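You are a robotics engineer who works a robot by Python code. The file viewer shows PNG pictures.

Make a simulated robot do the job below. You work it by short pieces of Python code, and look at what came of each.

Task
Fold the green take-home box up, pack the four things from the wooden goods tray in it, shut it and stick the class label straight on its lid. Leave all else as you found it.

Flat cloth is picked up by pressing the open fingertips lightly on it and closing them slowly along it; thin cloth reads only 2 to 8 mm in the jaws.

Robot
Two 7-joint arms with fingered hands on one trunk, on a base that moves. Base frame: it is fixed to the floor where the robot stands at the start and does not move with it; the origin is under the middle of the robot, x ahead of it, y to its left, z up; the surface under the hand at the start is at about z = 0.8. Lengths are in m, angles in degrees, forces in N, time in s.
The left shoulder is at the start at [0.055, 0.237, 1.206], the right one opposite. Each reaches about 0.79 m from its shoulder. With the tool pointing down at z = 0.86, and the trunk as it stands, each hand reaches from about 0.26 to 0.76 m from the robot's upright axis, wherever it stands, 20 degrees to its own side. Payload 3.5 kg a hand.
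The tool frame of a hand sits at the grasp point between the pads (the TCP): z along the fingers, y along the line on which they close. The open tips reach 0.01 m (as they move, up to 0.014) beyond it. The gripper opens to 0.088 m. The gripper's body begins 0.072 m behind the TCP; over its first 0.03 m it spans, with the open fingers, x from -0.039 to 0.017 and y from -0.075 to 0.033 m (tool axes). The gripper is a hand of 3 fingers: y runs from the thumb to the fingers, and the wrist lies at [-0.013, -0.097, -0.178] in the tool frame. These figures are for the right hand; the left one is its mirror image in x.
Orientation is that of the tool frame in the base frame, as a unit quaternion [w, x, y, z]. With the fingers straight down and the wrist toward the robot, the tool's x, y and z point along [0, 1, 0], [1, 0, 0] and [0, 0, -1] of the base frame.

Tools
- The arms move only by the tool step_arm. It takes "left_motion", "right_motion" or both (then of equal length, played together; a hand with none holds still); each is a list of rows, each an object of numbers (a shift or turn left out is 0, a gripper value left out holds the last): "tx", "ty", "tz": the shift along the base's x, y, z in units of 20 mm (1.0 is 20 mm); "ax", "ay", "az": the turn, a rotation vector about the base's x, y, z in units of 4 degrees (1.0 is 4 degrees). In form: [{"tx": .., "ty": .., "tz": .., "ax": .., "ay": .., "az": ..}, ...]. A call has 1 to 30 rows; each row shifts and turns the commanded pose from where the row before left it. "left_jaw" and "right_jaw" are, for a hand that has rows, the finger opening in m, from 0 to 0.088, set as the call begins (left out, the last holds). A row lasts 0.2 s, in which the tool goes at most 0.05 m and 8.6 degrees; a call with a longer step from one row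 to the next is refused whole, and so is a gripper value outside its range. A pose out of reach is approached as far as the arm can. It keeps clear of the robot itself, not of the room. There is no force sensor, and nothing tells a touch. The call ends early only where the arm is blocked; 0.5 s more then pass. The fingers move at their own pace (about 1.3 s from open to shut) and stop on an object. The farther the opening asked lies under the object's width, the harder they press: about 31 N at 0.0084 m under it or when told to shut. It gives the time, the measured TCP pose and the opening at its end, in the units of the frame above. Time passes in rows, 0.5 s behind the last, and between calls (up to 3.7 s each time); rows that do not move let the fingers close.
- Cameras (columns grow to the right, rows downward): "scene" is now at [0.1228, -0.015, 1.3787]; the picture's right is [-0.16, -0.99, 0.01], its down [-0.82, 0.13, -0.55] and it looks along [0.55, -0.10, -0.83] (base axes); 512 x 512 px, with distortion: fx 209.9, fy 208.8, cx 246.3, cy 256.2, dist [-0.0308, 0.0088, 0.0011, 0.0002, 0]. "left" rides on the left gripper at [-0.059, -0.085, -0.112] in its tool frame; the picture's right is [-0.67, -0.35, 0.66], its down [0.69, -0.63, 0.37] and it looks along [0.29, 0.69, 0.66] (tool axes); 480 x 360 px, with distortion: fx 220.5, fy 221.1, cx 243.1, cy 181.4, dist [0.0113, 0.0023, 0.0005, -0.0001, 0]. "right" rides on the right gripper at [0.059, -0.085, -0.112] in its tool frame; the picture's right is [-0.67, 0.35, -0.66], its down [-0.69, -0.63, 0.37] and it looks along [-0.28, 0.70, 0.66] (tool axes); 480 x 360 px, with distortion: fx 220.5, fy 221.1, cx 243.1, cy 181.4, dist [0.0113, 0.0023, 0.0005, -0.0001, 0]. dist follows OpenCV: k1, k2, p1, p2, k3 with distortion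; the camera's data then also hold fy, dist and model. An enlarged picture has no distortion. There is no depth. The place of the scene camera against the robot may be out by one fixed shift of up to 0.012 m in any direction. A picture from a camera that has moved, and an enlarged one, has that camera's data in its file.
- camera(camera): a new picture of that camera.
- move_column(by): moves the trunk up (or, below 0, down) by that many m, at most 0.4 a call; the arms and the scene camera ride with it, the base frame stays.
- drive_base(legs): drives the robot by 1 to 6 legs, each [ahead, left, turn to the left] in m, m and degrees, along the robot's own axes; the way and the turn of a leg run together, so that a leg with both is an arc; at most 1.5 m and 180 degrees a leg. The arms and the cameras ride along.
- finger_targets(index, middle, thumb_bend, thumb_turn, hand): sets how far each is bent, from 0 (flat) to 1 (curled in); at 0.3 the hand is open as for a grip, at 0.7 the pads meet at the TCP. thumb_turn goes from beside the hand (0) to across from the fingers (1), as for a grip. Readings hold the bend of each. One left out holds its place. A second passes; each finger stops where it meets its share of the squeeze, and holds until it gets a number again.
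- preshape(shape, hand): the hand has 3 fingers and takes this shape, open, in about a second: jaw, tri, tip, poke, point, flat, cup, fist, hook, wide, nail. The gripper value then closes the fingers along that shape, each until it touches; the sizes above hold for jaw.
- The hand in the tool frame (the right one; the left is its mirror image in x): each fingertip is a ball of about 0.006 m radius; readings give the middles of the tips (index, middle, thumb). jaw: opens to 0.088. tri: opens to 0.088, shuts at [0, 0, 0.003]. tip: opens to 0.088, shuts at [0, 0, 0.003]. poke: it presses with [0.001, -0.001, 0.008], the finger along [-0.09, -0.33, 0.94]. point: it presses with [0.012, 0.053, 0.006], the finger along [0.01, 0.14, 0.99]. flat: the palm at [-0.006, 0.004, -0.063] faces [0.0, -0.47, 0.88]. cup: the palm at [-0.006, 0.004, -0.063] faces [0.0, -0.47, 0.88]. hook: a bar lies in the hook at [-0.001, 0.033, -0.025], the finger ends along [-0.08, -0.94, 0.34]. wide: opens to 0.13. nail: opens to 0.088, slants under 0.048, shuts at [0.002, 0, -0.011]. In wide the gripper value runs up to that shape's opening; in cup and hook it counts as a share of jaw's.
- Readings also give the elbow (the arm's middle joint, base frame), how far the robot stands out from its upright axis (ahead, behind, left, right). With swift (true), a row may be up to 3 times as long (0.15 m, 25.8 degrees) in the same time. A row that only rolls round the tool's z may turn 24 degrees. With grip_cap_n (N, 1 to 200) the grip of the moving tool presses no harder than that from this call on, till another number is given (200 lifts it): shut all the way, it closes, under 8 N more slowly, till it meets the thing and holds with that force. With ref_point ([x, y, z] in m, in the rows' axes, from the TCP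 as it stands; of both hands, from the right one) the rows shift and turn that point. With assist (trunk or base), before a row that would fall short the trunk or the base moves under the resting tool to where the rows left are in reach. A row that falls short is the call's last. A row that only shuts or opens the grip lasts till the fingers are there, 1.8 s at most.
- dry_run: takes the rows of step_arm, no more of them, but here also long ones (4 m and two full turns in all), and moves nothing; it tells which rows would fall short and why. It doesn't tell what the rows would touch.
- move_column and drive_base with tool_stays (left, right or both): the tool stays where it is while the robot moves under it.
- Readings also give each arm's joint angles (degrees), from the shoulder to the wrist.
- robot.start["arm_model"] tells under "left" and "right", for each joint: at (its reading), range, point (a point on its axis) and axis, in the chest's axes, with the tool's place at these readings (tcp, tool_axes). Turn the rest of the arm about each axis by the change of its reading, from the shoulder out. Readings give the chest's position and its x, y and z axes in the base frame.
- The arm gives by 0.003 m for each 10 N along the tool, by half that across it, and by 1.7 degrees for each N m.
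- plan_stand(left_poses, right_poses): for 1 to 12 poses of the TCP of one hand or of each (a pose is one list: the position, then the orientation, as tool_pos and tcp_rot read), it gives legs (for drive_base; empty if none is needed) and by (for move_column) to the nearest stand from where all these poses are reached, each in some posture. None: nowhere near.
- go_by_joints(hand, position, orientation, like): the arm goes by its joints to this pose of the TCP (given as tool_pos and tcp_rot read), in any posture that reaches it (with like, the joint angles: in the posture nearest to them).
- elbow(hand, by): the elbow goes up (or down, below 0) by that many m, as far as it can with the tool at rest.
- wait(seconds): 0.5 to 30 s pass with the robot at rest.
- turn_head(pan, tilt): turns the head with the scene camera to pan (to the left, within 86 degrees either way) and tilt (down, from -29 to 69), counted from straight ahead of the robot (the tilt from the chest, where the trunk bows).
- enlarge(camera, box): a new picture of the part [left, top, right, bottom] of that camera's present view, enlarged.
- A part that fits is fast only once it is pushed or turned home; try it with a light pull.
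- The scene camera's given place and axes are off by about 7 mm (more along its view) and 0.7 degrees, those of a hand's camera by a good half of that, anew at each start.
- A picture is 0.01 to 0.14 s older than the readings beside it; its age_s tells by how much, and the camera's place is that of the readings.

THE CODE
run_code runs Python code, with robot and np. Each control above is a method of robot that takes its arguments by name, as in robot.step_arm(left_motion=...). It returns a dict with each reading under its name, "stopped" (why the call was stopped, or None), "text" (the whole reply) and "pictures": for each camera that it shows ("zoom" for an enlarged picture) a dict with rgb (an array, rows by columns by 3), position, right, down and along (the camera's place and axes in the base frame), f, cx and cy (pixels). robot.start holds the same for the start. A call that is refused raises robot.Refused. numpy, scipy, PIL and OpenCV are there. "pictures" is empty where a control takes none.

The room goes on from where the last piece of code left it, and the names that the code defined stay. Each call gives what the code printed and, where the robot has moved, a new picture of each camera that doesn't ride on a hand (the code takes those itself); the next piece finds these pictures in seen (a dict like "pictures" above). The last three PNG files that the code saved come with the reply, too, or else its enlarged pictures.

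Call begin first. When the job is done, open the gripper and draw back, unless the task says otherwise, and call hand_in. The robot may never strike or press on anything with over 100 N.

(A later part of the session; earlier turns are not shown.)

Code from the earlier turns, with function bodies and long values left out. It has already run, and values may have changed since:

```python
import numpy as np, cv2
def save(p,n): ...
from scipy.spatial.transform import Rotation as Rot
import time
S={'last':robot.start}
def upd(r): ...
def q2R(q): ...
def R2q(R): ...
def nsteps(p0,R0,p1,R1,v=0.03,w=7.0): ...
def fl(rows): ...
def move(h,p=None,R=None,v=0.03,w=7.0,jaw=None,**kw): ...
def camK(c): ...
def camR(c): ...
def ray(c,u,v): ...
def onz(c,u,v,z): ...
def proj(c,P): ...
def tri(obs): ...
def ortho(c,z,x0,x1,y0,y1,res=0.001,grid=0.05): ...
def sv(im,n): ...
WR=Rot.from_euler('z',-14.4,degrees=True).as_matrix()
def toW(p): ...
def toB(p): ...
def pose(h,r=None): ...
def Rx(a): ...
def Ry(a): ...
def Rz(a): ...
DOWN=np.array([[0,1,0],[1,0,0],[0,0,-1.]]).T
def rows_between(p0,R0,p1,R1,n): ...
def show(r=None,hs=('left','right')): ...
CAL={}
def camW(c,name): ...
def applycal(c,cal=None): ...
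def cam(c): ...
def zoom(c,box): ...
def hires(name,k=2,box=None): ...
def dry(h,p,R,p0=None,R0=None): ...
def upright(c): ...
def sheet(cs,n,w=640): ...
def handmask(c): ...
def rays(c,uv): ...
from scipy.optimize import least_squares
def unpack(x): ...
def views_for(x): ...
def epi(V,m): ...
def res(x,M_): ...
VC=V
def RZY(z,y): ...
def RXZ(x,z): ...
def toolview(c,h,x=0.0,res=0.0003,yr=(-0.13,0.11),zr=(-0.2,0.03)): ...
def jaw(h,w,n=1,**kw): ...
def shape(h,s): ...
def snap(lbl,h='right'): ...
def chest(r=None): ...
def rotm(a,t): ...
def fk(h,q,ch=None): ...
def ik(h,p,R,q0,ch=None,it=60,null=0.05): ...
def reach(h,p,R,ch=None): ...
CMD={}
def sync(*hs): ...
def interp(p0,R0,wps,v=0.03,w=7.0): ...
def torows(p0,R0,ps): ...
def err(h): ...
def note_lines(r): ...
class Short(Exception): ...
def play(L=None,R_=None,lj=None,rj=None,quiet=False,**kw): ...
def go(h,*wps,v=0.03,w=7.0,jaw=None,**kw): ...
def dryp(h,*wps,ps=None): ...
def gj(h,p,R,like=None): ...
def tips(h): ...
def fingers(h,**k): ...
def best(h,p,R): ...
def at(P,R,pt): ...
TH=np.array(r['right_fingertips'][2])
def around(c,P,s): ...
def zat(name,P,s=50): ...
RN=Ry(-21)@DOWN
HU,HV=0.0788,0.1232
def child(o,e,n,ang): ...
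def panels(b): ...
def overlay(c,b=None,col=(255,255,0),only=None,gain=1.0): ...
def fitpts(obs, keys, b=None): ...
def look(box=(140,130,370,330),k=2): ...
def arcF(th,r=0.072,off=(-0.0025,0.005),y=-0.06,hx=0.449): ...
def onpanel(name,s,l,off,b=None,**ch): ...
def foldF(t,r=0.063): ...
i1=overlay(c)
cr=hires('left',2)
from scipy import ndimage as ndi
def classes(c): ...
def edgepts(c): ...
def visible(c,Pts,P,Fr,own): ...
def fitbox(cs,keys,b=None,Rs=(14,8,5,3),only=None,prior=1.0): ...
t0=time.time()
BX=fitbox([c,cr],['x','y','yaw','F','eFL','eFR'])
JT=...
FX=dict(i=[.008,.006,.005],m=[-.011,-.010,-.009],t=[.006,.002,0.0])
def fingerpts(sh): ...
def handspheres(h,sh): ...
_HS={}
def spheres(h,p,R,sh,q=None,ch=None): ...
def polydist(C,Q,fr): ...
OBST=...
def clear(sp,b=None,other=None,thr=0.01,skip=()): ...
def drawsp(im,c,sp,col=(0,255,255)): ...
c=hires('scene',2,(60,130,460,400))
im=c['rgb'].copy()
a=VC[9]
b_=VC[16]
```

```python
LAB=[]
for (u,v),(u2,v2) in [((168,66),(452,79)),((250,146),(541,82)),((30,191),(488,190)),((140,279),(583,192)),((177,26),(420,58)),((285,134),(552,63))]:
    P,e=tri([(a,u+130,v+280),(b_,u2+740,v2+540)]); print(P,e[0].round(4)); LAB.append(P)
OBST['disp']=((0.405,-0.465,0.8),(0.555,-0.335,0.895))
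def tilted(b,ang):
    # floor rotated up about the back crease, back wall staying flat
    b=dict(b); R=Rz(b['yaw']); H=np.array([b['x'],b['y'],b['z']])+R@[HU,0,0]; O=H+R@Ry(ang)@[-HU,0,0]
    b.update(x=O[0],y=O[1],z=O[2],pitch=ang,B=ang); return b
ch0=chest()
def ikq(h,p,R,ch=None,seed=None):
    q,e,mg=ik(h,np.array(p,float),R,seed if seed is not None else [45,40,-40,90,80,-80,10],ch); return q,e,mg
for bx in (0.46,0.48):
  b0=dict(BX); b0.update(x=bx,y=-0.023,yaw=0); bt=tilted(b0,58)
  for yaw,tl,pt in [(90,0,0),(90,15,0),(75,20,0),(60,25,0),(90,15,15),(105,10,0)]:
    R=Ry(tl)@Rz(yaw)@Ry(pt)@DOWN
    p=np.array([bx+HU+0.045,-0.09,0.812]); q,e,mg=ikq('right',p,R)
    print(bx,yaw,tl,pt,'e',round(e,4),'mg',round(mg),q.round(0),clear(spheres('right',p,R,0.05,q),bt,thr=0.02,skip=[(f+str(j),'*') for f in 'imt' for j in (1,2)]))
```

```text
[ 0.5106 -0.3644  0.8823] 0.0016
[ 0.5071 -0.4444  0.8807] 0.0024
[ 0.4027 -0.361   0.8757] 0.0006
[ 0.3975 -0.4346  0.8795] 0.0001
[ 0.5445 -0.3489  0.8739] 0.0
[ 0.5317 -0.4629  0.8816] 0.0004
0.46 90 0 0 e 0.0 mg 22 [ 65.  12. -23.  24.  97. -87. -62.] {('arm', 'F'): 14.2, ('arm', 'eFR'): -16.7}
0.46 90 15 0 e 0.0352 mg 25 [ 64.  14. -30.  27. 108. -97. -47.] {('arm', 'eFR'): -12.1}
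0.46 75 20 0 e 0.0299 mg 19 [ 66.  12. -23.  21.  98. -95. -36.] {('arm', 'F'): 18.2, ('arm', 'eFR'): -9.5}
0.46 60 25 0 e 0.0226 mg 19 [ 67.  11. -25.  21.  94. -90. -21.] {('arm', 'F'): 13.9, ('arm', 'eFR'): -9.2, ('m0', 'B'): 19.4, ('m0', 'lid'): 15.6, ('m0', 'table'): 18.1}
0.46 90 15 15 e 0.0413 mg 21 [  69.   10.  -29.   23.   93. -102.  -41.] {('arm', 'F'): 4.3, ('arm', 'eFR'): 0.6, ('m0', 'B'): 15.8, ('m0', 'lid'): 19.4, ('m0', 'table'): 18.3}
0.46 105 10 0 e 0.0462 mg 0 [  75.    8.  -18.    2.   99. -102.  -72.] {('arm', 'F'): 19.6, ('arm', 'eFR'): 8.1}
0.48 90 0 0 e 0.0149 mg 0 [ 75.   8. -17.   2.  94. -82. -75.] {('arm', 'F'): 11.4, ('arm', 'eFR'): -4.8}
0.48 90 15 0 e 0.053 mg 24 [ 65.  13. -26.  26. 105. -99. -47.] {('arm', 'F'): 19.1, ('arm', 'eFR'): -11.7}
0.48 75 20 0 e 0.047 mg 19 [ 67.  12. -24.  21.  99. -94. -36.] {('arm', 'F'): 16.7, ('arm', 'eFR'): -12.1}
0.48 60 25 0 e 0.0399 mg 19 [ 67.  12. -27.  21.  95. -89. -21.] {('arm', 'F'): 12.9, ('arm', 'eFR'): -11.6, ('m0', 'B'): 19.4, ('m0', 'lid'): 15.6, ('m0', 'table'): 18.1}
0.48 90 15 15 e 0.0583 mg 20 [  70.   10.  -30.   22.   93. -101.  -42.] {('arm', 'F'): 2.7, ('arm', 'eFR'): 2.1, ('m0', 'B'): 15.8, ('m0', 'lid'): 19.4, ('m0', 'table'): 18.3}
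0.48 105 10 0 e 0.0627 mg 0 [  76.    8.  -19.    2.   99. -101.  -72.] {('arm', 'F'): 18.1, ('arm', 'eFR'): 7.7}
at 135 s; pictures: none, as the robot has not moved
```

```python
print('legs',onz(c,657,638,0.0),onz(c,208,635,0.0),onz(c,857,712,0))
ch0=chest()
def stance(x,y,psi,dz=0):
    return np.array([x,y,ch0[0][2]+dz]),Rz(psi)@ch0[1]
FS=[(f+str(j),'*') for f in 'imt' for j in (1,2)]
def pinchF(b,ang,v=0.05):
    bt=tilted(b,ang); P=onpanel('F',0.058,v,0,bt); return P,Rz(b['yaw'])@Ry(-12+ang*0.55)@DOWN
for st in [(0.03,-0.10,30,0),(0.03,-0.12,40,0),(0.05,-0.15,35,0.0)]:
  ch=stance(*st)
  for bx in (0.45,0.48):
    b0=dict(BX); b0.update(x=bx,y=-0.023,yaw=0); bt=tilted(b0,58)
    print(st,bx)
    for ang in (0,58):
        p,R=pinchF(b0,ang); q,e,mg=ikq('left',p,R,ch,[30,50,-20,110,80,-100,60]); spL=spheres('left',p,R,0.0,q,ch); print('  L',ang,round(e,4),round(mg),q.round(0),clear(spL,tilted(b0,ang),skip=FS))
    for yaw,tl,pt in [(90,0,0),(90,15,0),(105,5,0)]:
        R=Ry(tl)@Rz(yaw)@Ry(pt)@DOWN
        p=np.array([bx+HU+0.042,-0.09,0.812]); q,e,mg=ikq('right',p,R,ch)
        print('  R',yaw,tl,pt,'e',round(e,4),'mg',round(mg),q.round(0),clear(spheres('right',p,R,0.05,q,ch),bt,spL,thr=0.02,skip=FS))
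```

```text
legs [ 0.3463 -0.4813  0.    ] [0.3608 0.6478 0.    ] [ 0.1848 -0.9132  0.    ]
(0.03, -0.1, 30, 0) 0.45
  L 0 0.0 23 [ 23.  15. -59. 121.  19. -92.  70.] {}
  L 58 0.0 35 [  86.   12.  -66.   77.   97. -101.   81.] {}
  R 90 0 0 e 0.0 mg 54 [ 26.  50. -28.  90.  97. -68. -24.] {('arm', 'eFR'): 17.6}
  R 90 15 0 e 0.0 mg 53 [ 31.  43. -23.  75. 111. -86. -22.] {}
  R 105 5 0 e 0.0 mg 52 [ 31.  44. -24.  77. 112. -87. -37.] {}
(0.03, -0.1, 30, 0) 0.48
  L 0 0.0 29 [ 29.  14. -59. 115.  21. -90.  71.] {}
  L 58 0.0 30 [  87.    7.  -63.   65.   94. -100.   74.] {}
  R 90 0 0 e 0.0 mg 63 [ 30.  47. -26.  81.  99. -72. -29.] {('arm', 'eFR'): 7.6}
  R 90 15 0 e 0.0 mg 53 [ 35.  40. -19.  65. 111. -91. -26.] {('arm', 'eFR'): 12.6}
  R 105 5 0 e 0.0 mg 52 [ 35.  41. -21.  68. 112. -92. -41.] {('arm', 'eFR'): 10.6}
(0.03, -0.12, 40, 0) 0.45
  L 0 0.0 29 [ 30.  13. -62. 115.  24. -86.  64.] {}
  L 58 0.0 24 [ 90.   1. -66.  64.  96. -96.  68.] {}
  R 90 0 0 e 0.0 mg 47 [ 15.  59. -23.  97.  96. -60. -21.] {}
  R 90 15 0 e 0.0 mg 52 [ 18.  52. -16.  84. 112. -80. -20.] {}
  R 105 5 0 e 0.0 mg 52 [ 19.  53. -18.  86. 112. -80. -36.] {}
(0.03, -0.12, 40, 0) 0.48
  L 0 0.0 35 [ 36.  12. -63. 109.  26. -83.  66.] {}
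  L 58 0.0 18 [ 92.  -5. -63.  49.  95. -93.  59.] {}
  R 90 0 0 e 0.0 mg 54 [ 18.  57. -21.  90.  99. -64. -26.] {('arm', 'eFR'): 19.8}
  R 90 15 0 e 0.0 mg 51 [ 23.  49. -14.  75. 113. -85. -23.] {}
  R 105 5 0 e 0.0 mg 50 [ 23.  50. -16.  78. 114. -86. -39.] {}
(0.05, -0.15, 35, 0.0) 0.45
  L 0 0.0 21 [ 21.  20. -55. 123.  23. -86.  60.] {}
  L 58 0.0 38 [  85.   15.  -65.   79.   97. -100.   75.] {}
  R 90 0 0 e 0.0 mg 48 [ 24.  52. -30.  96.  90. -64. -14.] {}
  R 90 15 0 e 0.0 mg 57 [ 28.  46. -25.  83. 107. -79. -16.] {}
  R 105 5 0 e 0.0 mg 56 [ 28.  47. -26.  85. 108. -80. -32.] {}
(0.05, -0.15, 35, 0.0) 0.48
  L 0 0.0 27 [ 27.  19. -55. 117.  25. -84.  62.] {}
  L 58 0.0 32 [  85.    9.  -62.   68.   95. -100.   69.] {}
  R 90 0 0 e 0.0 mg 56 [ 27.  50. -28.  88.  94. -66. -20.] {}
  R 90 15 0 e 0.0 mg 55 [ 31.  43. -22.  74. 109. -84. -20.] {}
  R 105 5 0 e 0.0 mg 55 [ 31.  44. -23.  76. 109. -84. -35.] {}
at 135 s; pictures: none, as the robot has not moved
```

```python
go('right',([0.42,-0.22,1.0],Rz(40)@DOWN))
R=Rz(105)@Ry(20)@DOWN; print(dryp('right',([0.42,-0.25,1.02],R)))
go('right',([0.42,-0.25,1.02],R)); cb=hires('right',2); save(cb,'a.png')
RL=Rz(-80)@DOWN
go('left',([0.535,0.02,0.835],RL),jaw=0.088,v=0.01); upd(robot.wait(seconds=0.5))
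go('left',([0.545,-0.01,0.835],RL),([0.545,-0.01,0.815],RL)); 
go('left',([0.545,-0.01,0.8085],RL),v=0.003); print(tips('left'))
go('left',([0.468,-0.011,0.8085],Rz(-4.3)@RL),v=0.008)
BX.update(x=0.461,y=-0.023,yaw=0); c=look(); BX=fitbox([c],['x','y','yaw','F']); sv(overlay(c),'b.png')
```

```text
right at [ 0.4203 -0.2191  1.0001] err mm [0.3 0.9 0.1] deg [ 0.1 -0.1  0.1] op 0.0963
every row is in reach
right at [ 0.4198 -0.2487  1.0204] err mm [-0.2  1.3  0.4] deg [ 0.3  0.  -0.1] op 0.0963
left at [0.5362 0.0196 0.8358] err mm [ 1.2 -0.4  0.8] deg [0.1 0.  0.2] op 0.0827
left at [ 0.5454 -0.0102  0.8149] err mm [ 0.4 -0.2 -0.1] deg [0.1 0.1 0.2] op 0.0827
left at [ 0.5449 -0.0102  0.8113] err mm [-0.1 -0.2  2.8] deg [-0.6 -0.1  0.2] op 0.0823
[[ 0.5491 -0.0596  0.8094]
 [ 0.5633 -0.0591  0.8087]
 [ 0.5368  0.0384  0.8098]]
left at [ 0.4696 -0.0112  0.8123] err mm [ 1.6 -0.2  3.8] deg [-0.7 -0.2  0.6] op 0.0873
{'x': 0.4534, 'y': -0.0244, 'yaw': 1.9, 'F': 68.7} n [70] med 1.4
at 147 s; pictures: scene, a.png, b.png
```

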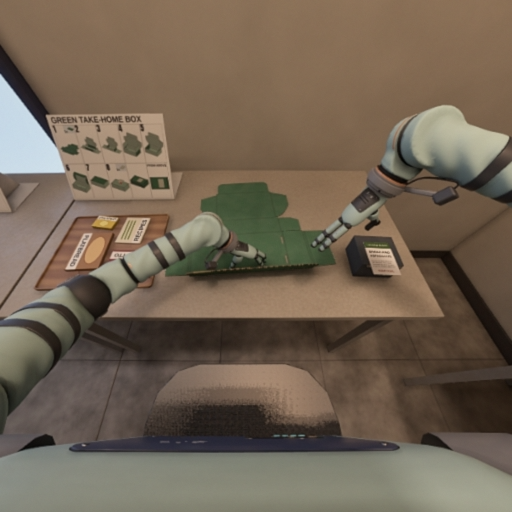

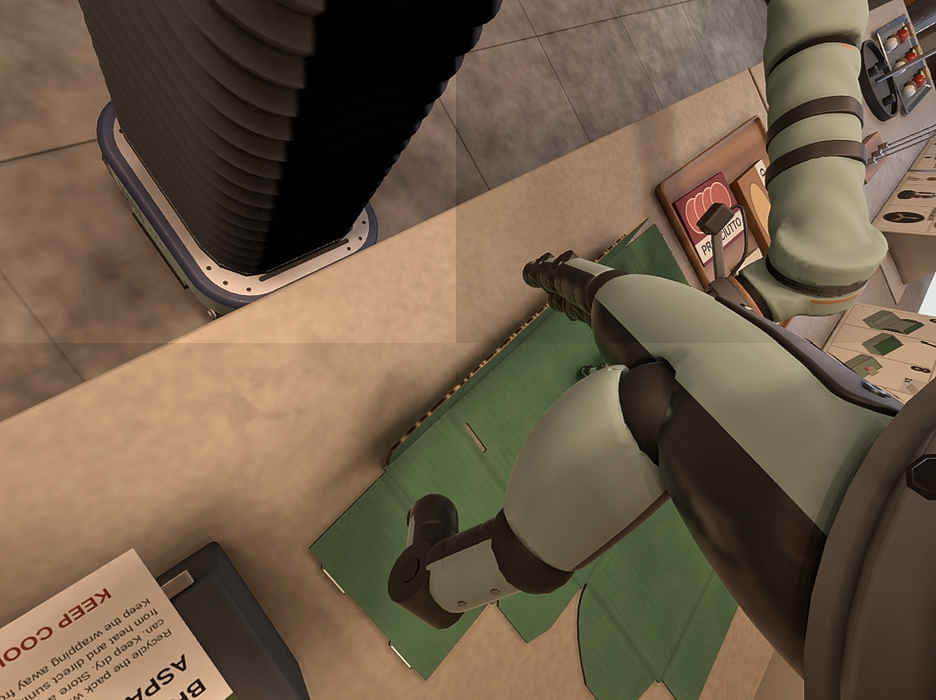

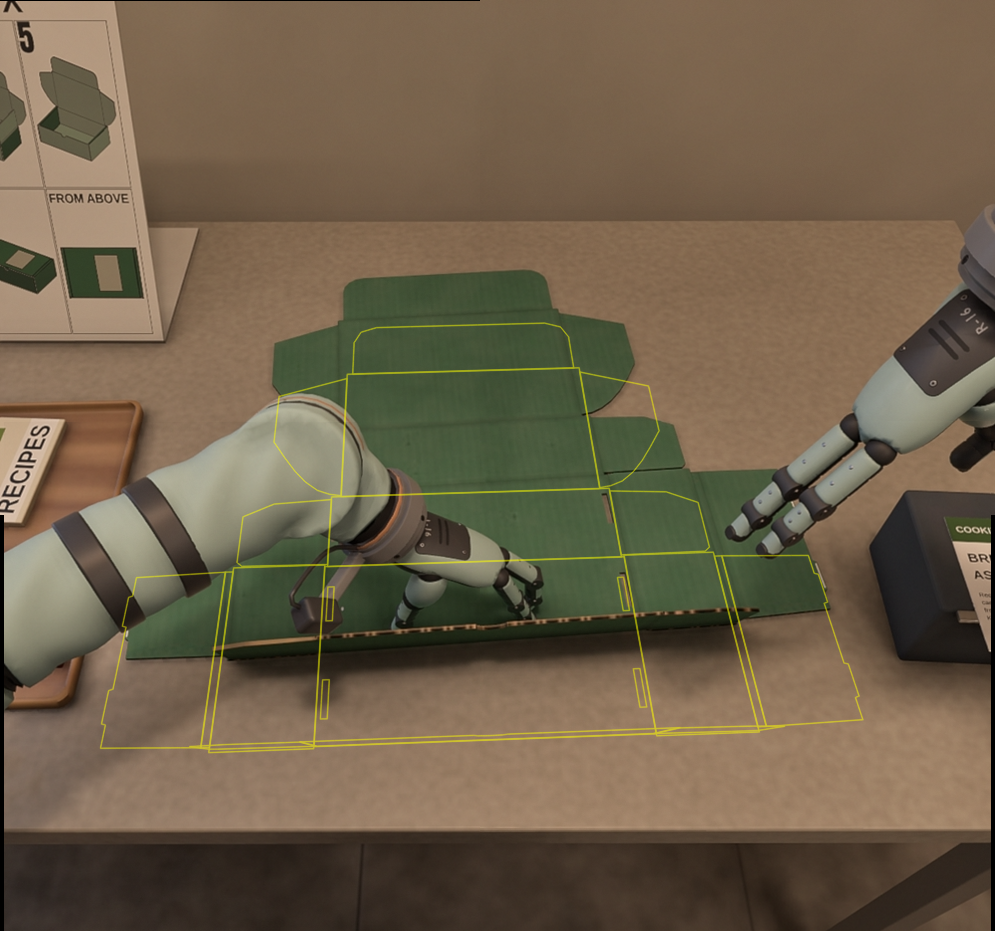

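```python
for z in (0.2,0.3): print(onz(cb,235,305,z),onz(cb,372,235,z),onz(cb,100,120,z))
for u,v in [(305,20),(295,150),(495,20)]:
    o,d=ray(cb,u,v); print('col',o+d*(0.8-o[2])/d[2],o+d*(0.7-o[2])/d[2],o+d*(0.6-o[2])/d[2])
RL=Rz(-87)@DOWN
go('left',([0.470,-0.02,0.816],RL),v=0.005)
go('left',([0.388,-0.022,0.816],RL),v=0.007)
go('left',([0.40,-0.022,0.816],RL),v=0.007)
BX.update(x=0.461,y=-0.023,yaw=0); c=look(); BX=fitbox([c],['x','y','yaw','F']); sv(overlay(c),'b.png')
```

```text
[ 0.188  -0.1591  0.2   ] [0.1772 0.1793 0.2   ] [-0.2073 -0.1696  0.2   ]
[ 0.2074 -0.1739  0.3   ] [0.1977 0.1291 0.3   ] [-0.1465 -0.1832  0.3   ]
col [ 0.1132 -0.0679  0.8   ] [ 0.0401 -0.0026  0.7   ] [-0.0331  0.0626  0.6   ]
col [ 0.2134 -0.1411  0.8   ] [ 0.1685 -0.0964  0.7   ] [ 0.1235 -0.0517  0.6   ]
col [0.1444 0.1526 0.8   ] [0.08 0.28 0.7 ] [0.0156 0.4073 0.6   ]
left at [ 0.469  -0.0204  0.8137] err mm [-1.  -0.4 -2.3] deg [0.3 0.1 0. ] op 0.0818
left at [ 0.3875 -0.022   0.8162] err mm [-0.5 -0.   0.2] deg [0.3 0.1 0.1] op 0.0807
left at [ 0.3996 -0.0231  0.8171] err mm [-0.4 -1.1  1.1] deg [ 0.2  0.  -0.1] op 0.0793
{'x': 0.4625, 'y': -0.0291, 'yaw': 0.1, 'F': 65.3} n [446] med 0.27
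at 154 s; pictures: scene, b.png
```

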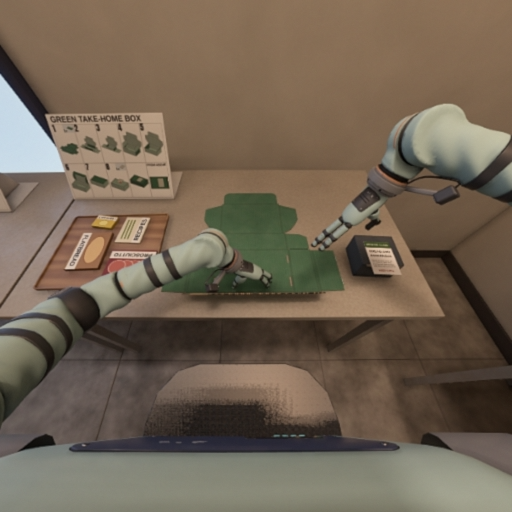

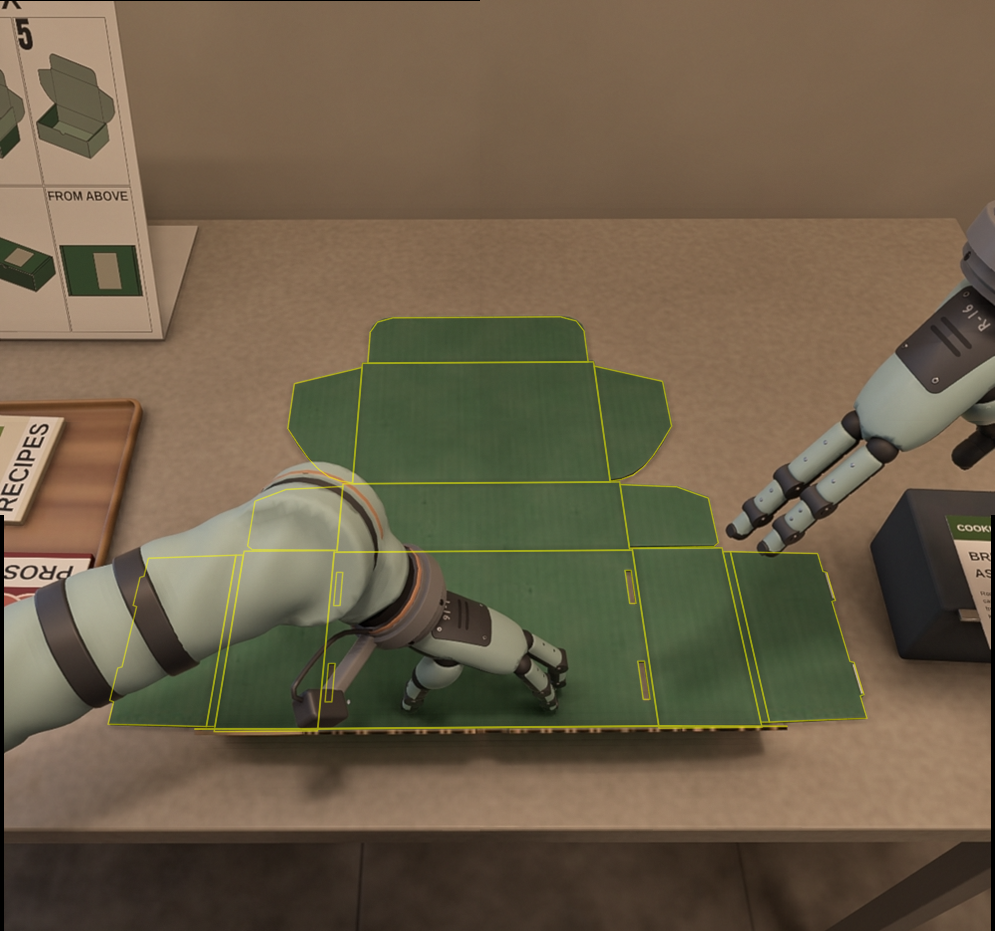

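```python
def basepose():
    x,y,h=S['last']['robot x, y, heading']; p=toW([x,y,0]); return p[0],p[1],h+14.4
def drive_to(x,y,psi,**kw):
    bx,by,bp=basepose(); d=Rz(-bp)@[x-bx,y-by,0]; legs=[]
    if np.hypot(d[0],d[1])>0.004: legs.append([float(d[0]),float(d[1]),0.0])
    if abs(psi-bp)>0.5: legs.append([0.0,0.0,float(psi-bp)])
    r=upd(robot.drive_base(legs=legs,**kw)); sync(); print('base',np.round(basepose(),4),r['stopped'],note_lines(r)); return r
def head(pan,tilt): return upd(robot.turn_head(pan=float(pan),tilt=float(tilt)))
go('left',([0.43,0.0,0.90],RL),([0.42,0.08,0.98],Rz(-45)@DOWN))
drive_to(0.03,-0.12,35); head(-22,52); show()
c=look((110,130,400,370)); BX=fitbox([c],['x','y','yaw','F']); sv(overlay(c),'b.png')
```

```text
left at [0.4181 0.0791 0.9789] err mm [-1.9 -0.9 -1.1] deg [ 0.1 -0.1  0.1] op 0.079
base [ 0.0296 -0.1242 35.    ] None []
left [0.3274 0.1845 0.9796] z [ 0.001  0.001 -1.   ] y [ 0.985 -0.174  0.001] open 0.079 jaw elb [0.005 0.376 1.088] j [52.0, 50.1, -45.5, 126.6, 79.7, -88.5, 57.5]
right [ 0.5161 -0.0833  1.0202] z [ 0.259 -0.219 -0.941] y [-0.722  0.603 -0.339] open 0.0963 fingers elb [ 0.501 -0.376  1.203] j [66.7, 72.5, -53.3, 110.0, 135.3, -100.9, -22.8]
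t 162.6 stopped None chest [ 0.0304 -0.1206  1.1999]
{'x': 0.4601, 'y': -0.029, 'yaw': 0.1, 'F': 66.7} n [535] med 0.77
at 164 s; pictures: scene, b.png
```

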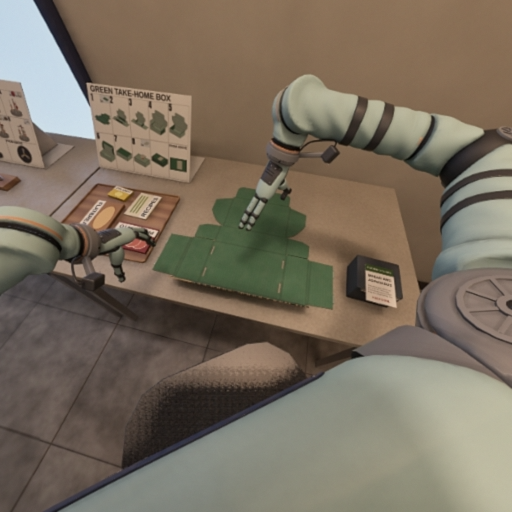

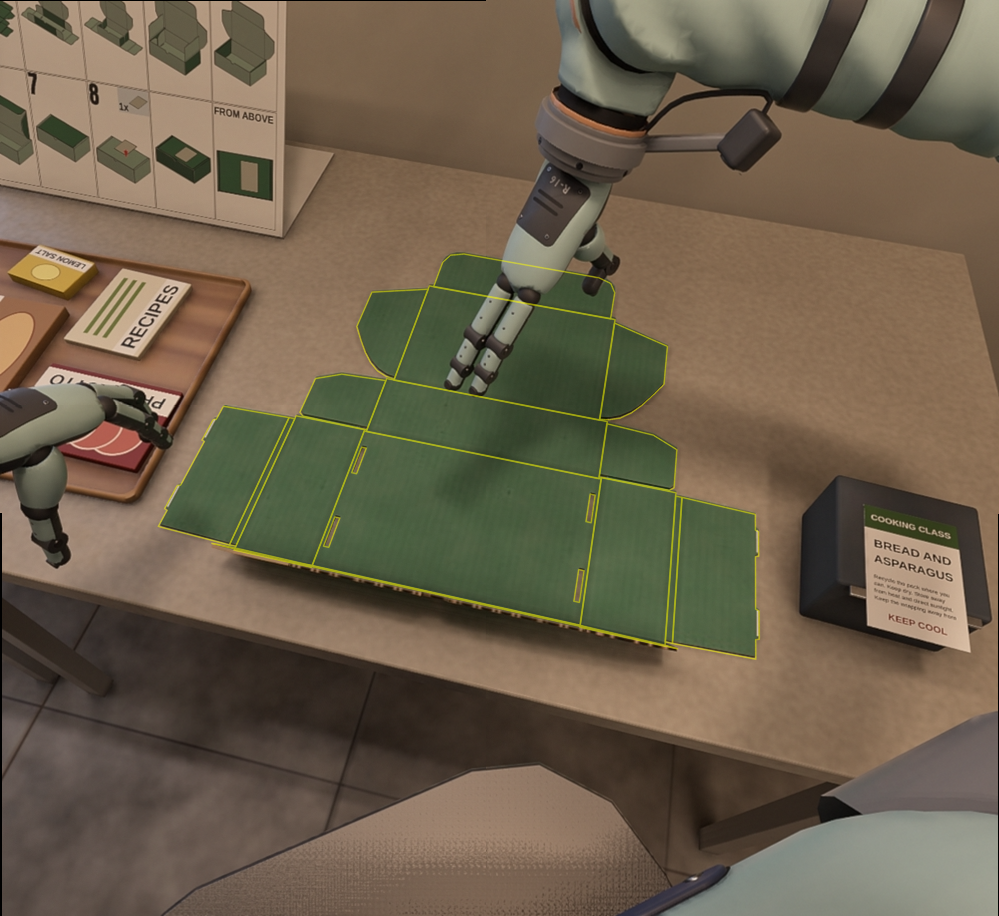

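```python
def camW(c,name):
    c=dict(c); c['position']=toW(c['position'])
    for k in ['right','down','along']: c[k]=WR.T@np.array(c[k],float)
    U,_,Vt=np.linalg.svd(camR(c)); R=U@Vt
    c['name']=name; c['pos0']=c['position'].copy(); c['R0']=R.copy(); c['psi']=basepose()[2]
    return applycal(c)
def applycal(c,cal=None):
    x=(cal or CAL).get(c['name'],np.zeros(9)); c=dict(c)
    R=Rot.from_rotvec(x[3:6]).as_matrix()@c['R0']
    c['position']=c['pos0']+c['R0'].T@x[:3]+(Rz(c.get('psi',0))@x[6:9] if len(x)>6 else 0)
    c['right'],c['down'],c['along']=R
    return c
shape('right','jaw'); jaw('right',0.06)
BX.update(x=0.4622,y=-0.029)
RP=Ry(8)@Rz(90)@DOWN; pp=np.array([BX['x']+HU+0.04,-0.095,0.83])
print(dryp('right',(pp+[0,0,0.08],RP),(pp-[0,0,0.02],RP)))
pL,RLp=pinchF(BX,0); print(pL)
print(dryp('left',(pL+[-0.02,0,0.06],RLp),(pL,RLp),*[pinchF(BX,a) for a in range(6,60,6)]))
go('right',(pp+[0,0,0.08],RP),(pp,RP)); go('right',(pp-[0,0,0.0215],RP),v=0.004); print(tips('right'))
go('left',(pL+[-0.02,0,0.06],RLp),jaw=0.04); go('left',(pL,RLp),v=0.01); show()
cl=hires('left',2); c=look((110,130,400,370)); BX=fitbox([c,cl],['x','y','yaw','F']); sv(overlay(cl),'a.png')
```

```text
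every row is in reach
[0.3603 0.0208 0.8548]
every row is in reach
right at [ 0.5812 -0.097   0.8321] err mm [ 0.2 -2.   2.1] deg [ 0.1  0.1 -0. ] op 0.0583
right at [ 0.5825 -0.095   0.8134] err mm [ 1.5 -0.   4.9] deg [ 0.5 -0.2 -0. ] op 0.0583
[[ 0.5773 -0.059   0.8115]
 [ 0.5903 -0.0604  0.8095]
 [ 0.5822 -0.1304  0.811 ]]
left at [0.3398 0.0188 0.9153] err mm [-0.5 -2.   0.5] deg [ 0.1 -0.1 -0.2] op 0.0406
left at [0.3604 0.0188 0.8545] err mm [ 0.1 -2.  -0.3] deg [-0.  -0.2 -0.2] op 0.0406
left [0.3604 0.0188 0.8545] z [ 0.211 -0.    -0.977] y [ 0.977 -0.001  0.211] open 0.0406 jaw elb [0.057 0.259 0.973] j [42.3, 21.2, -71.8, 116.8, 26.6, -88.5, 84.9]
right [ 0.5811 -0.0982  0.8141] z [-0.134  0.013 -0.991] y [-0.003  1.     0.013] open 0.0588 jaw elb [ 0.456 -0.412  1.082] j [34.4, 63.5, -46.3, 85.3, 117.6, -55.3, -31.3]
t 179.1 stopped None chest [ 0.0285 -0.1228  1.1984]
{'x': 0.4628, 'y': -0.0298, 'yaw': 0.1, 'F': 64.0} n [418, 194] med 0.79
at 179 s; pictures: scene, a.png
```

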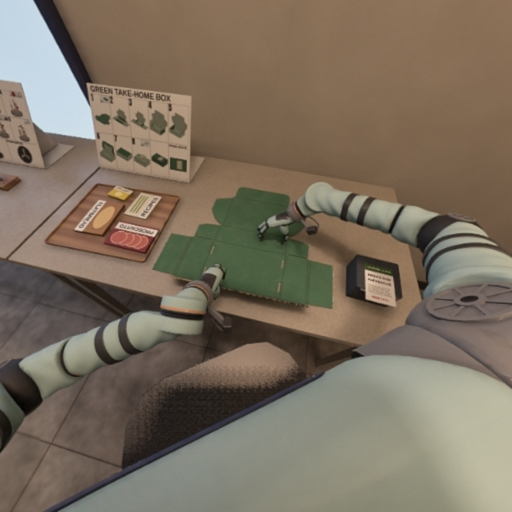

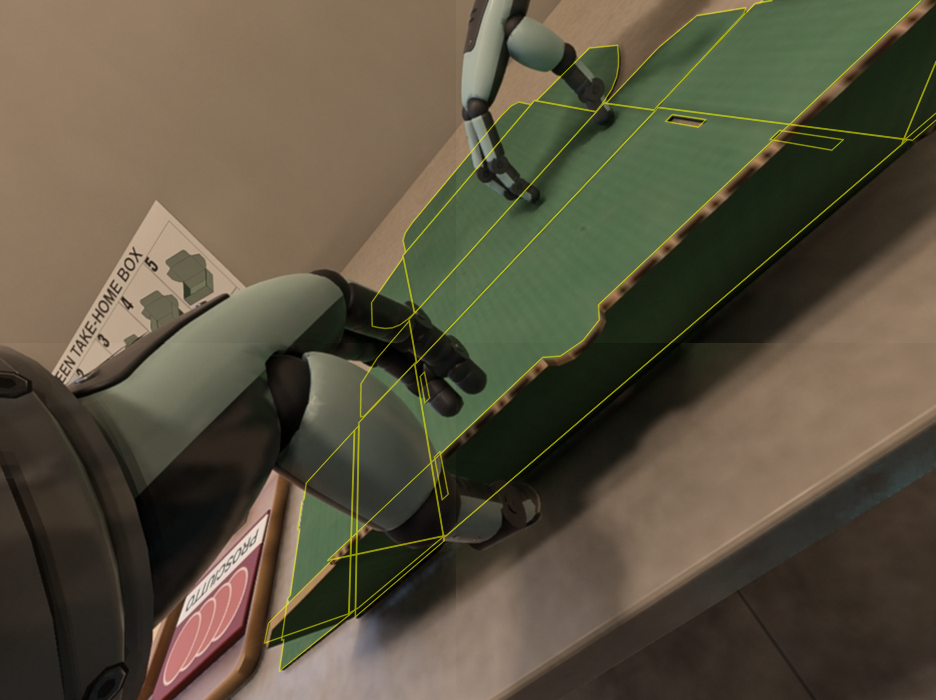

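```python
pL,RLp=pinchF(BX,0); go('left',(pL,RLp),quiet=True)
r=jaw('left',0.0,grip_cap_n=14); print(r['left_opening'],r['left_fingertips'])
B0=dict(BX)
play(L=[pinchF(B0,a) for a in np.arange(3,31,3)])
c=look((110,130,400,370)); bt=fitbox([c],['x','y','z','yaw','pitch','F','B','lid'],tilted(B0,30)); sv(overlay(c,bt),'a.png'); print(S['last']['left_opening'],err('right'))
```

```text
0.0006 [[-0.0056, 0.0035, 0.0033], [0.0101, 0.0027, 0.0027], [0.0003, -0.0081, 0.0018]]
left at [0.4109 0.019  0.9367] err mm [ 1.7 -1.1 -1.5] deg [ 0.3 -0.1 -0.1] op 0.0002
{'x': 0.4746, 'y': -0.0311, 'z': 0.8392, 'yaw': 0.4, 'pitch': 26.6, 'F': 69.2, 'B': 22.5, 'lid': 4.5} n [277] med 0.5
0.0002 (array([ 0.0009, -0.0027,  0.0068]), array([ 1.0052, -0.3601,  0.0512]))
at 184 s; pictures: scene, a.png
```

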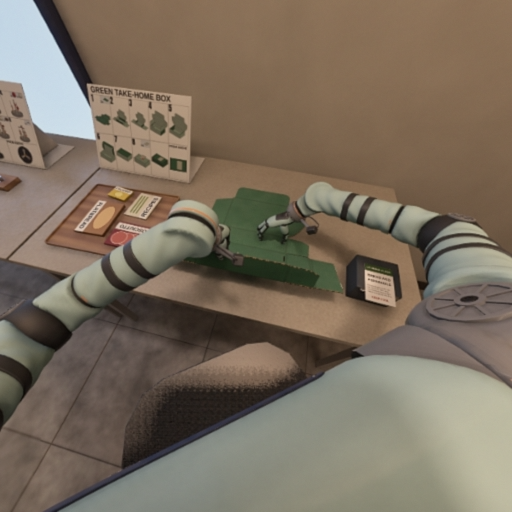

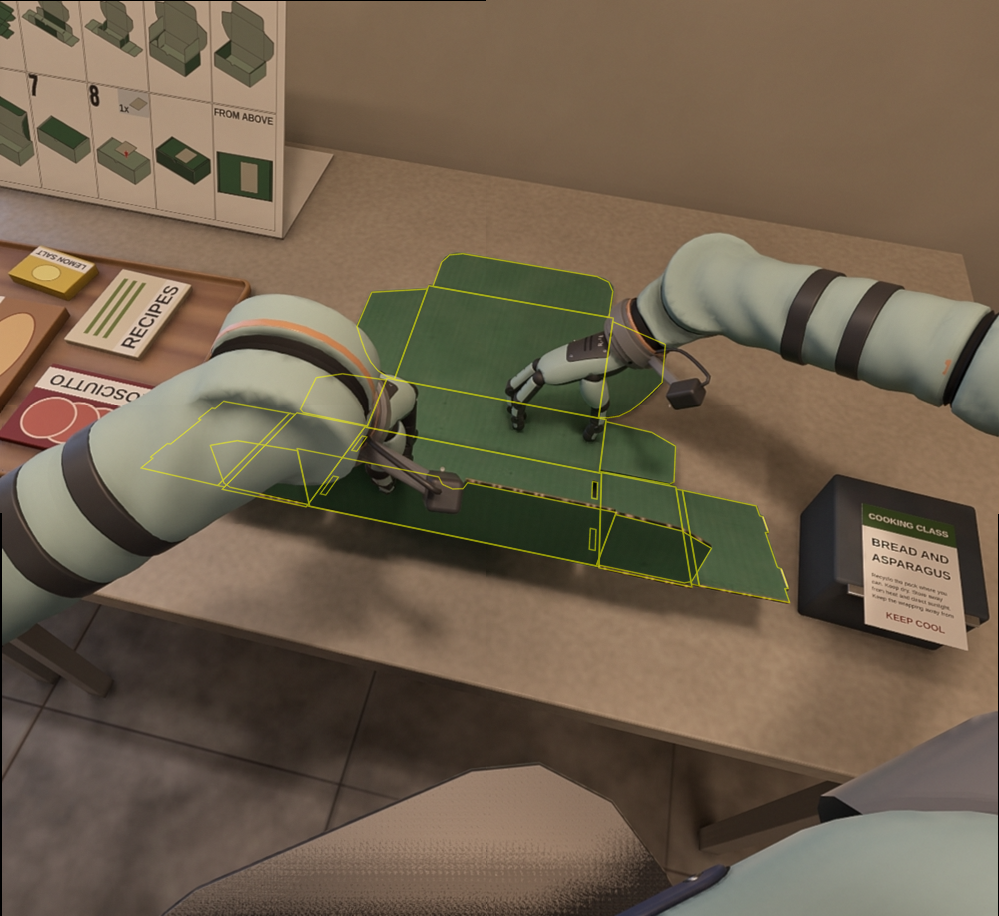

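```python
spR=spheres('right',*pose('right'),0.06,S['last']['right_joint angles'])
for a in (55,60,66):
    p,R=pinchF(B0,a); q,e,mg=ikq('left',p,R,None,S['last']['left_joint angles'])
    print(a,clear(spR,tilted(B0,a),spheres('left',p,R,0.0,q),thr=0.02,skip=FS))
ps=[pinchF(B0,a) for a in np.arange(33,64,3)]; print(dryp('left',ps=ps))
play(L=ps)
c=look((110,130,400,370)); bt=tilted(B0,59); bt.update(B=52,lid=7,F=70); bt=fitbox([c],['x','y','z','yaw','pitch','F','B','lid'],bt); sv(overlay(c,bt),'a.png'); print(S['last']['left_opening'],err('right'))
```

```text
55 {}
60 {}
66 {}
every row is in reach
left at [0.5065 0.0197 0.9887] err mm [ 1.6 -0.5  0.5] deg [-0.  -0.1  0.1] op 0.0002
{'x': 0.4941, 'y': -0.0424, 'z': 0.8918, 'yaw': 2.2, 'pitch': 54.0, 'F': 76.8, 'B': 48.6, 'lid': 1.4} n [346] med 0.72
0.0002 (array([ 0.0014, -0.0021,  0.0058]), array([ 0.5292, -0.305 , -0.0295]))
at 187 s; pictures: scene, a.png
```

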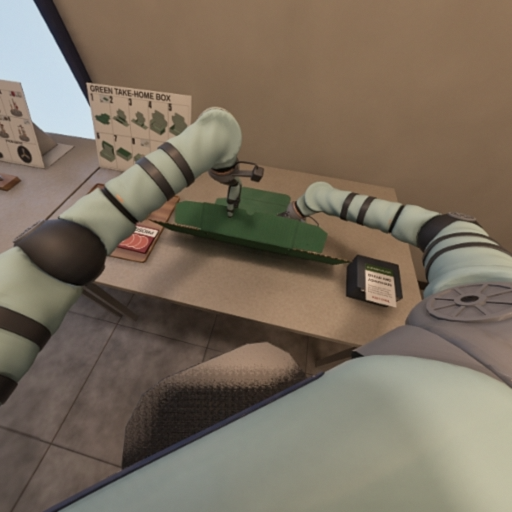

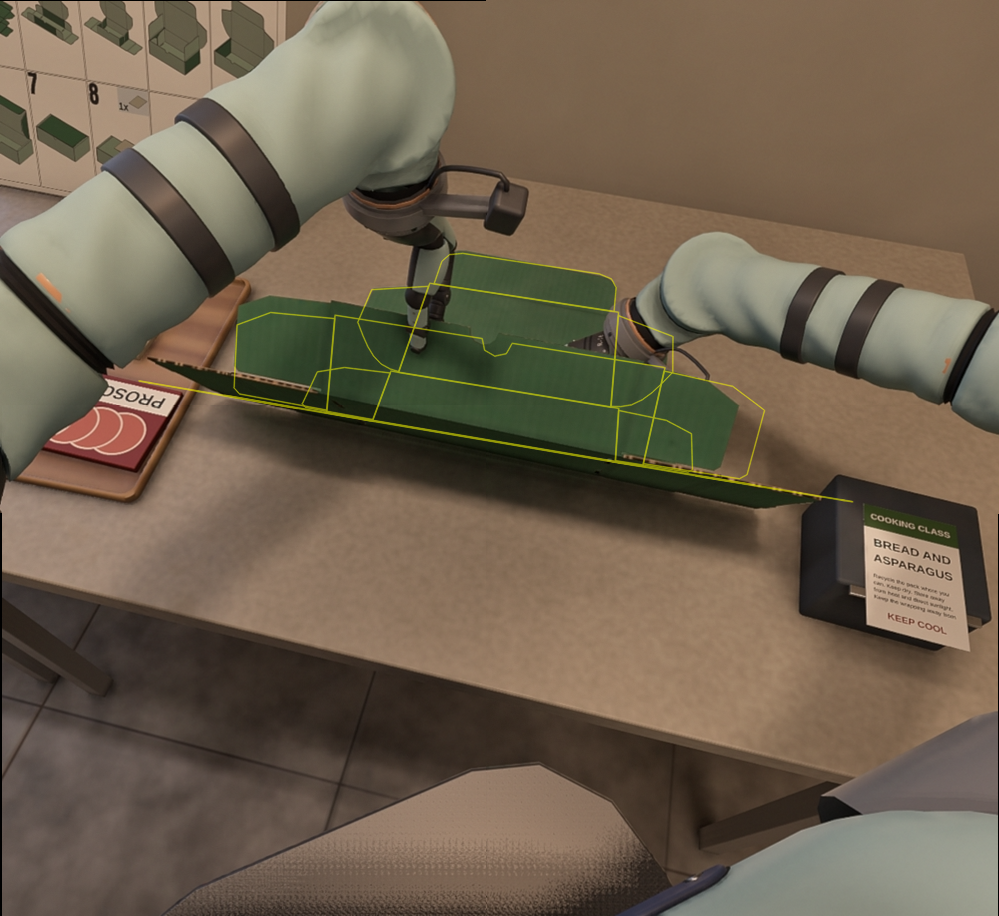

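```python
spR=spheres('right',*pose('right'),0.06,S['last']['right_joint angles'])
print(clear(spR,tilted(B0,72),thr=0.02,skip=FS), dryp('left',ps=[pinchF(B0,a) for a in (66,69,71)]))
play(L=[pinchF(B0,a) for a in (66,69,71,71,71,71,71)]+[pinchF(B0,a) for a in np.arange(66,35,-5)])
go('right',(pp+[0,0,0.03],RP),(pp+[0.0,-0.20,0.16],Rz(80)@DOWN))
play(L=[pinchF(B0,a) for a in np.arange(32,-1,-4)])
c=look((110,110,400,370)); BX.update(B=25,lid=-3); BX=fitbox([c],['x','y','yaw','F','B','lid'],Rs=(25,14,8,5,3)); sv(overlay(c),'a.png')
```

```text
{('arm', 'eFR'): 9.4, ('cam', 'eFR'): 10.5, ('cam', 'sR'): 9.9} every row is in reach
left at [0.4251 0.0189 0.9517] err mm [ 0.9 -1.2  0.5] deg [-0.2 -0.7  0. ] op 0.0002
right at [ 0.5813 -0.297   0.9895] err mm [ 0.3 -2.  -0.5] deg [0.1 0.1 0. ] op 0.059
left at [0.3583 0.0187 0.8549] err mm [-0.3 -1.4  1.3] deg [ 0.1 -0.3 -0.1] op 0.0002
{'x': 0.4592, 'y': -0.0296, 'yaw': 0.5, 'F': 67.2, 'B': 29.3, 'lid': 1.9} n [512] med 0.28
at 195 s; pictures: scene, a.png
```

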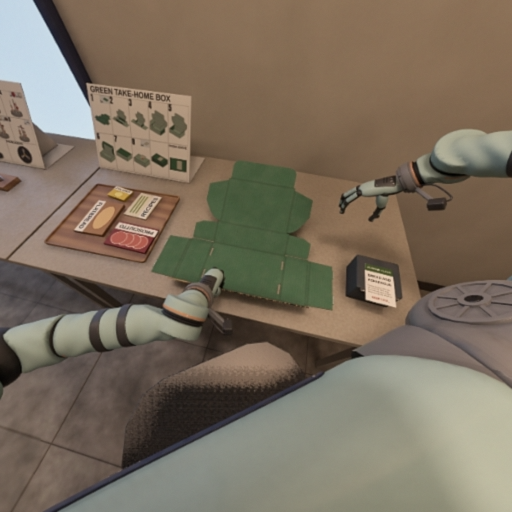

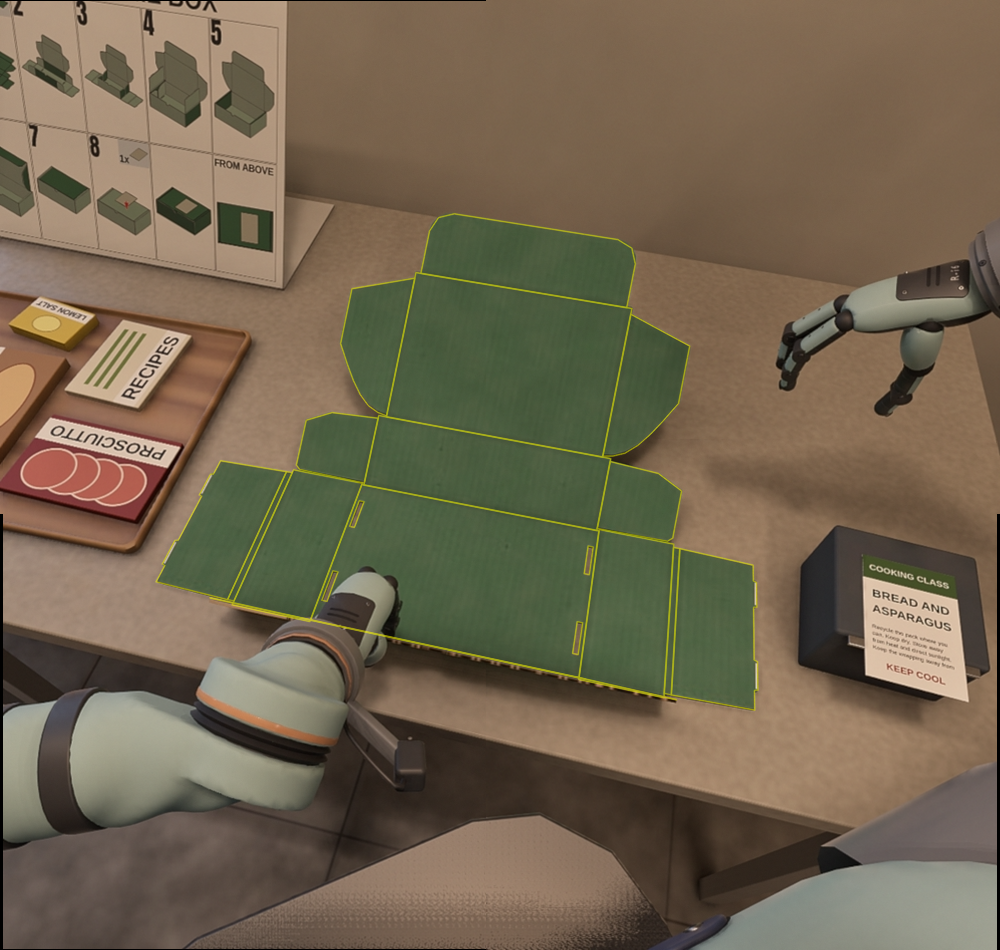

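```python
from scipy.optimize import minimize
def mind(sp,b,other=None,skip=None,cap=0.015,pan=None):
    # soft clearance cost; skip: {part: allowed panels}
    C,Rr,N=sp; P,Fr=pan or panels(b); cost=0; worst=1
    ds=[(k,polydist(C,P[k],Fr[k])-Rr) for k in P if not k.startswith('slot') and np.linalg.norm(P[k].mean(0)-C[0])<0.45]
    ds+=[(k,np.linalg.norm(np.maximum(0,np.maximum(np.array(lo)-C,C-np.array(hi))),axis=1)-Rr) for k,(lo,hi) in OBST.items()]
    if other is not None: ds.append(('other',(np.linalg.norm(C[:,None]-other[0][None],axis=2)-other[1][None]).min(1)-Rr-0.005))
    for k,d in ds:
        d=d.copy()
        if skip:
            for part,ks in skip.items():
                if ks=='*' or k in ks: d[N==part]+=cap
        m=d.min(); worst=min(worst,m); cost+=max(0,cap-m)**2
    return cost*1e6,worst
def planpush(h,sh,tip,states,R0,R1=None,other=None,skip=None,reg=0.02,cap=0.015):
    # states: list of (point, box); orientation goes from Ra to Rb
    R1=R0 if R1 is None else R1; pans=[panels(b) for _,b in states]; ts=np.linspace(0,1,len(states))
    def Rs(x):
        Ra=Rot.from_rotvec(np.radians(x[:3])).as_matrix()@R0; Rb=Rot.from_rotvec(np.radians(x[3:])).as_matrix()@R1
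        return Ra,Rb
    def f(x):
        Ra,Rb=Rs(x); rv=Rot.from_matrix(Rb@Ra.T).as_rotvec(); cst=reg*(x@x)
        for t,(Pt,b),pn in zip(ts,states,pans):
            R=Rot.from_rotvec(rv*t).as_matrix()@Ra; cst+=mind(spheres(h,Pt-R@tip,R,sh),b,other,skip,cap,pn)[0]
        return cst
    s=minimize(f,np.zeros(6),method='Powell',options=dict(maxfev=350,xtol=0.5,ftol=0.01)); print('cost',round(s.fun,1),s.x.round(0)); return Rs(s.x)
def slerp(Ra,Rb,t): return Rot.from_rotvec(Rot.from_matrix(Rb@Ra.T).as_rotvec()*t).as_matrix()@Ra
def check(h,ps,bs,sh,other=None,thr=0.006,skip=(),q=None):
    q=q if q is not None else S['last'][h+'_joint angles']
    for (p,R),b in zip(ps,bs):
        q,e,mg=ikq(h,p,R,None,q); print('  ',p.round(3),'ik',round(e,3),round(mg),q.round(0),clear(spheres(h,p,R,sh,q),b,other,thr,skip))
def st(b=None,**k):
    d=dict(b or BX); d.update(k); return d
def cur(h,sh): return spheres(h,*pose(h),sh,S['last'][h+'_joint angles'])
jaw('left',0.04,grip_cap_n=200)
RH=Ry(-5)@DOWN; pH=np.array([0.422,-0.085,0.812])
go('left',(CMD['left'][0]+[-0.005,0,0.045],RH),([pH[0],pH[1],0.90],RH),jaw=0.03)
go('left',(pH+[0,0,0.006],RH),v=0.015,jaw=0.015); go('left',(pH-[0,0,0.005],RH),v=0.004); print(tips('left'))
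shape('right','poke'); upd(robot.wait(seconds=0.5)); TI=np.array(S['last']['right_fingertips'][0]); print(S['last']['right_fingertips'])
c=look((110,110,400,370)); BX=fitbox([c],['x','y','yaw','F','B','lid']); sv(overlay(c),'a.png')
spL=cur('left',0.015)
def s1(B):
    k=min(1,(B-26)/35); b=st(B=B,lid=2+16*k,wR=16*k); return onpanel('wR',0.045,0.080,-0.0072,b),b
Rn=RZY([-0.25,0.85,-0.45],[1,0.3,-0.2])
Ra,Rb=planpush('right','poke',TI,[s1(B) for B in (26,50,75,105)],Rn,other=spL,skip={'i2':['wR'],'i1':['wR']})
print(Ra.T,Rb.T)
Bs=[26,45,65,85,105]; ps=[at(s1(B)[0],slerp(Ra,Rb,(B-26)/79),TI) for B in Bs]
check('right',ps,[s1(B)[1] for B in Bs],'poke',spL); print(clear(spL,s1(105)[1],skip=FS),clear(spL,st(B=135),skip=FS))
```

```text
left at [ 0.4223 -0.0887  0.899 ] err mm [ 0.3 -3.7 -1. ] deg [ 0.2 -0.1  0. ] op 0.0296
left at [ 0.4221 -0.0879  0.817 ] err mm [ 0.1 -2.9 -1. ] deg [ 0.2 -0.1  0. ] op 0.0131
left at [ 0.4206 -0.0865  0.8151] err mm [-1.4 -1.5  8.1] deg [ 0.1  0.1 -0.1] op 0.0154
[[ 0.4334 -0.0913  0.8146]
 [ 0.4348 -0.0783  0.8133]
 [ 0.4081 -0.0854  0.8114]]
[[0.0006, 0.0136, 0.0058], [-0.0077, -0.003, -0.041], [0.0277, 0.0335, -0.0263]]
{'x': 0.4594, 'y': -0.0296, 'yaw': 0.5, 'F': 66.6, 'B': 29.4, 'lid': 1.7} n [418] med 0.34
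cost 180.5 [10. -2. -2.  9.  2. 16.]
[[ 0.0125  0.3196  0.9475]
 [ 0.9766  0.1997 -0.0803]
 [-0.2149  0.9263 -0.3096]] [[-0.0525  0.3305  0.9424]
 [ 0.8699  0.4785 -0.1194]
 [-0.4904  0.8135 -0.3126]]
   [ 0.668 -0.194  0.867] ik 0.0 46 [  6.  34.  21.  73. 118. -64.  20.] {('i1', 'wR'): -4.7, ('i0', 'wR'): 2.4, ('i2', 'wR'): -1.3, ('t2', 'wR'): 2.4, ('arm', 'disp'): -17.2}
   [ 0.626 -0.195  0.922] ik 0.0 51 [  2.  30.  29.  90. 113. -76.  37.] {('i1', 'wR'): 2.7, ('i2', 'wR'): 0.9}
   [ 0.565 -0.196  0.951] ik 0.0 39 [ -5.  28.  31. 105. 116. -81.  45.] {('i2', 'wR'): 0.9}
   [ 0.513 -0.198  0.955] ik 0.0 31 [-12.  27.  31. 113. 119. -83.  46.] {('i2', 'wR'): 0.7}
   [ 0.463 -0.199  0.94 ] ik 0.0 27 [-18.  25.  29. 117. 122. -85.  43.] {('i2', 'wR'): 0.5}
{} {('i0', 'lid'): 3.1, ('palm', 'lid'): -2.6, ('flange', 'lid'): -4.1, ('m0', 'lid'): 3.8, ('flange', 'tuck'): -10.7, ('arm', 'tuck'): -21.7, ('wrist', 'tuck'): -20.7}
at 204 s; pictures: scene, a.png
```

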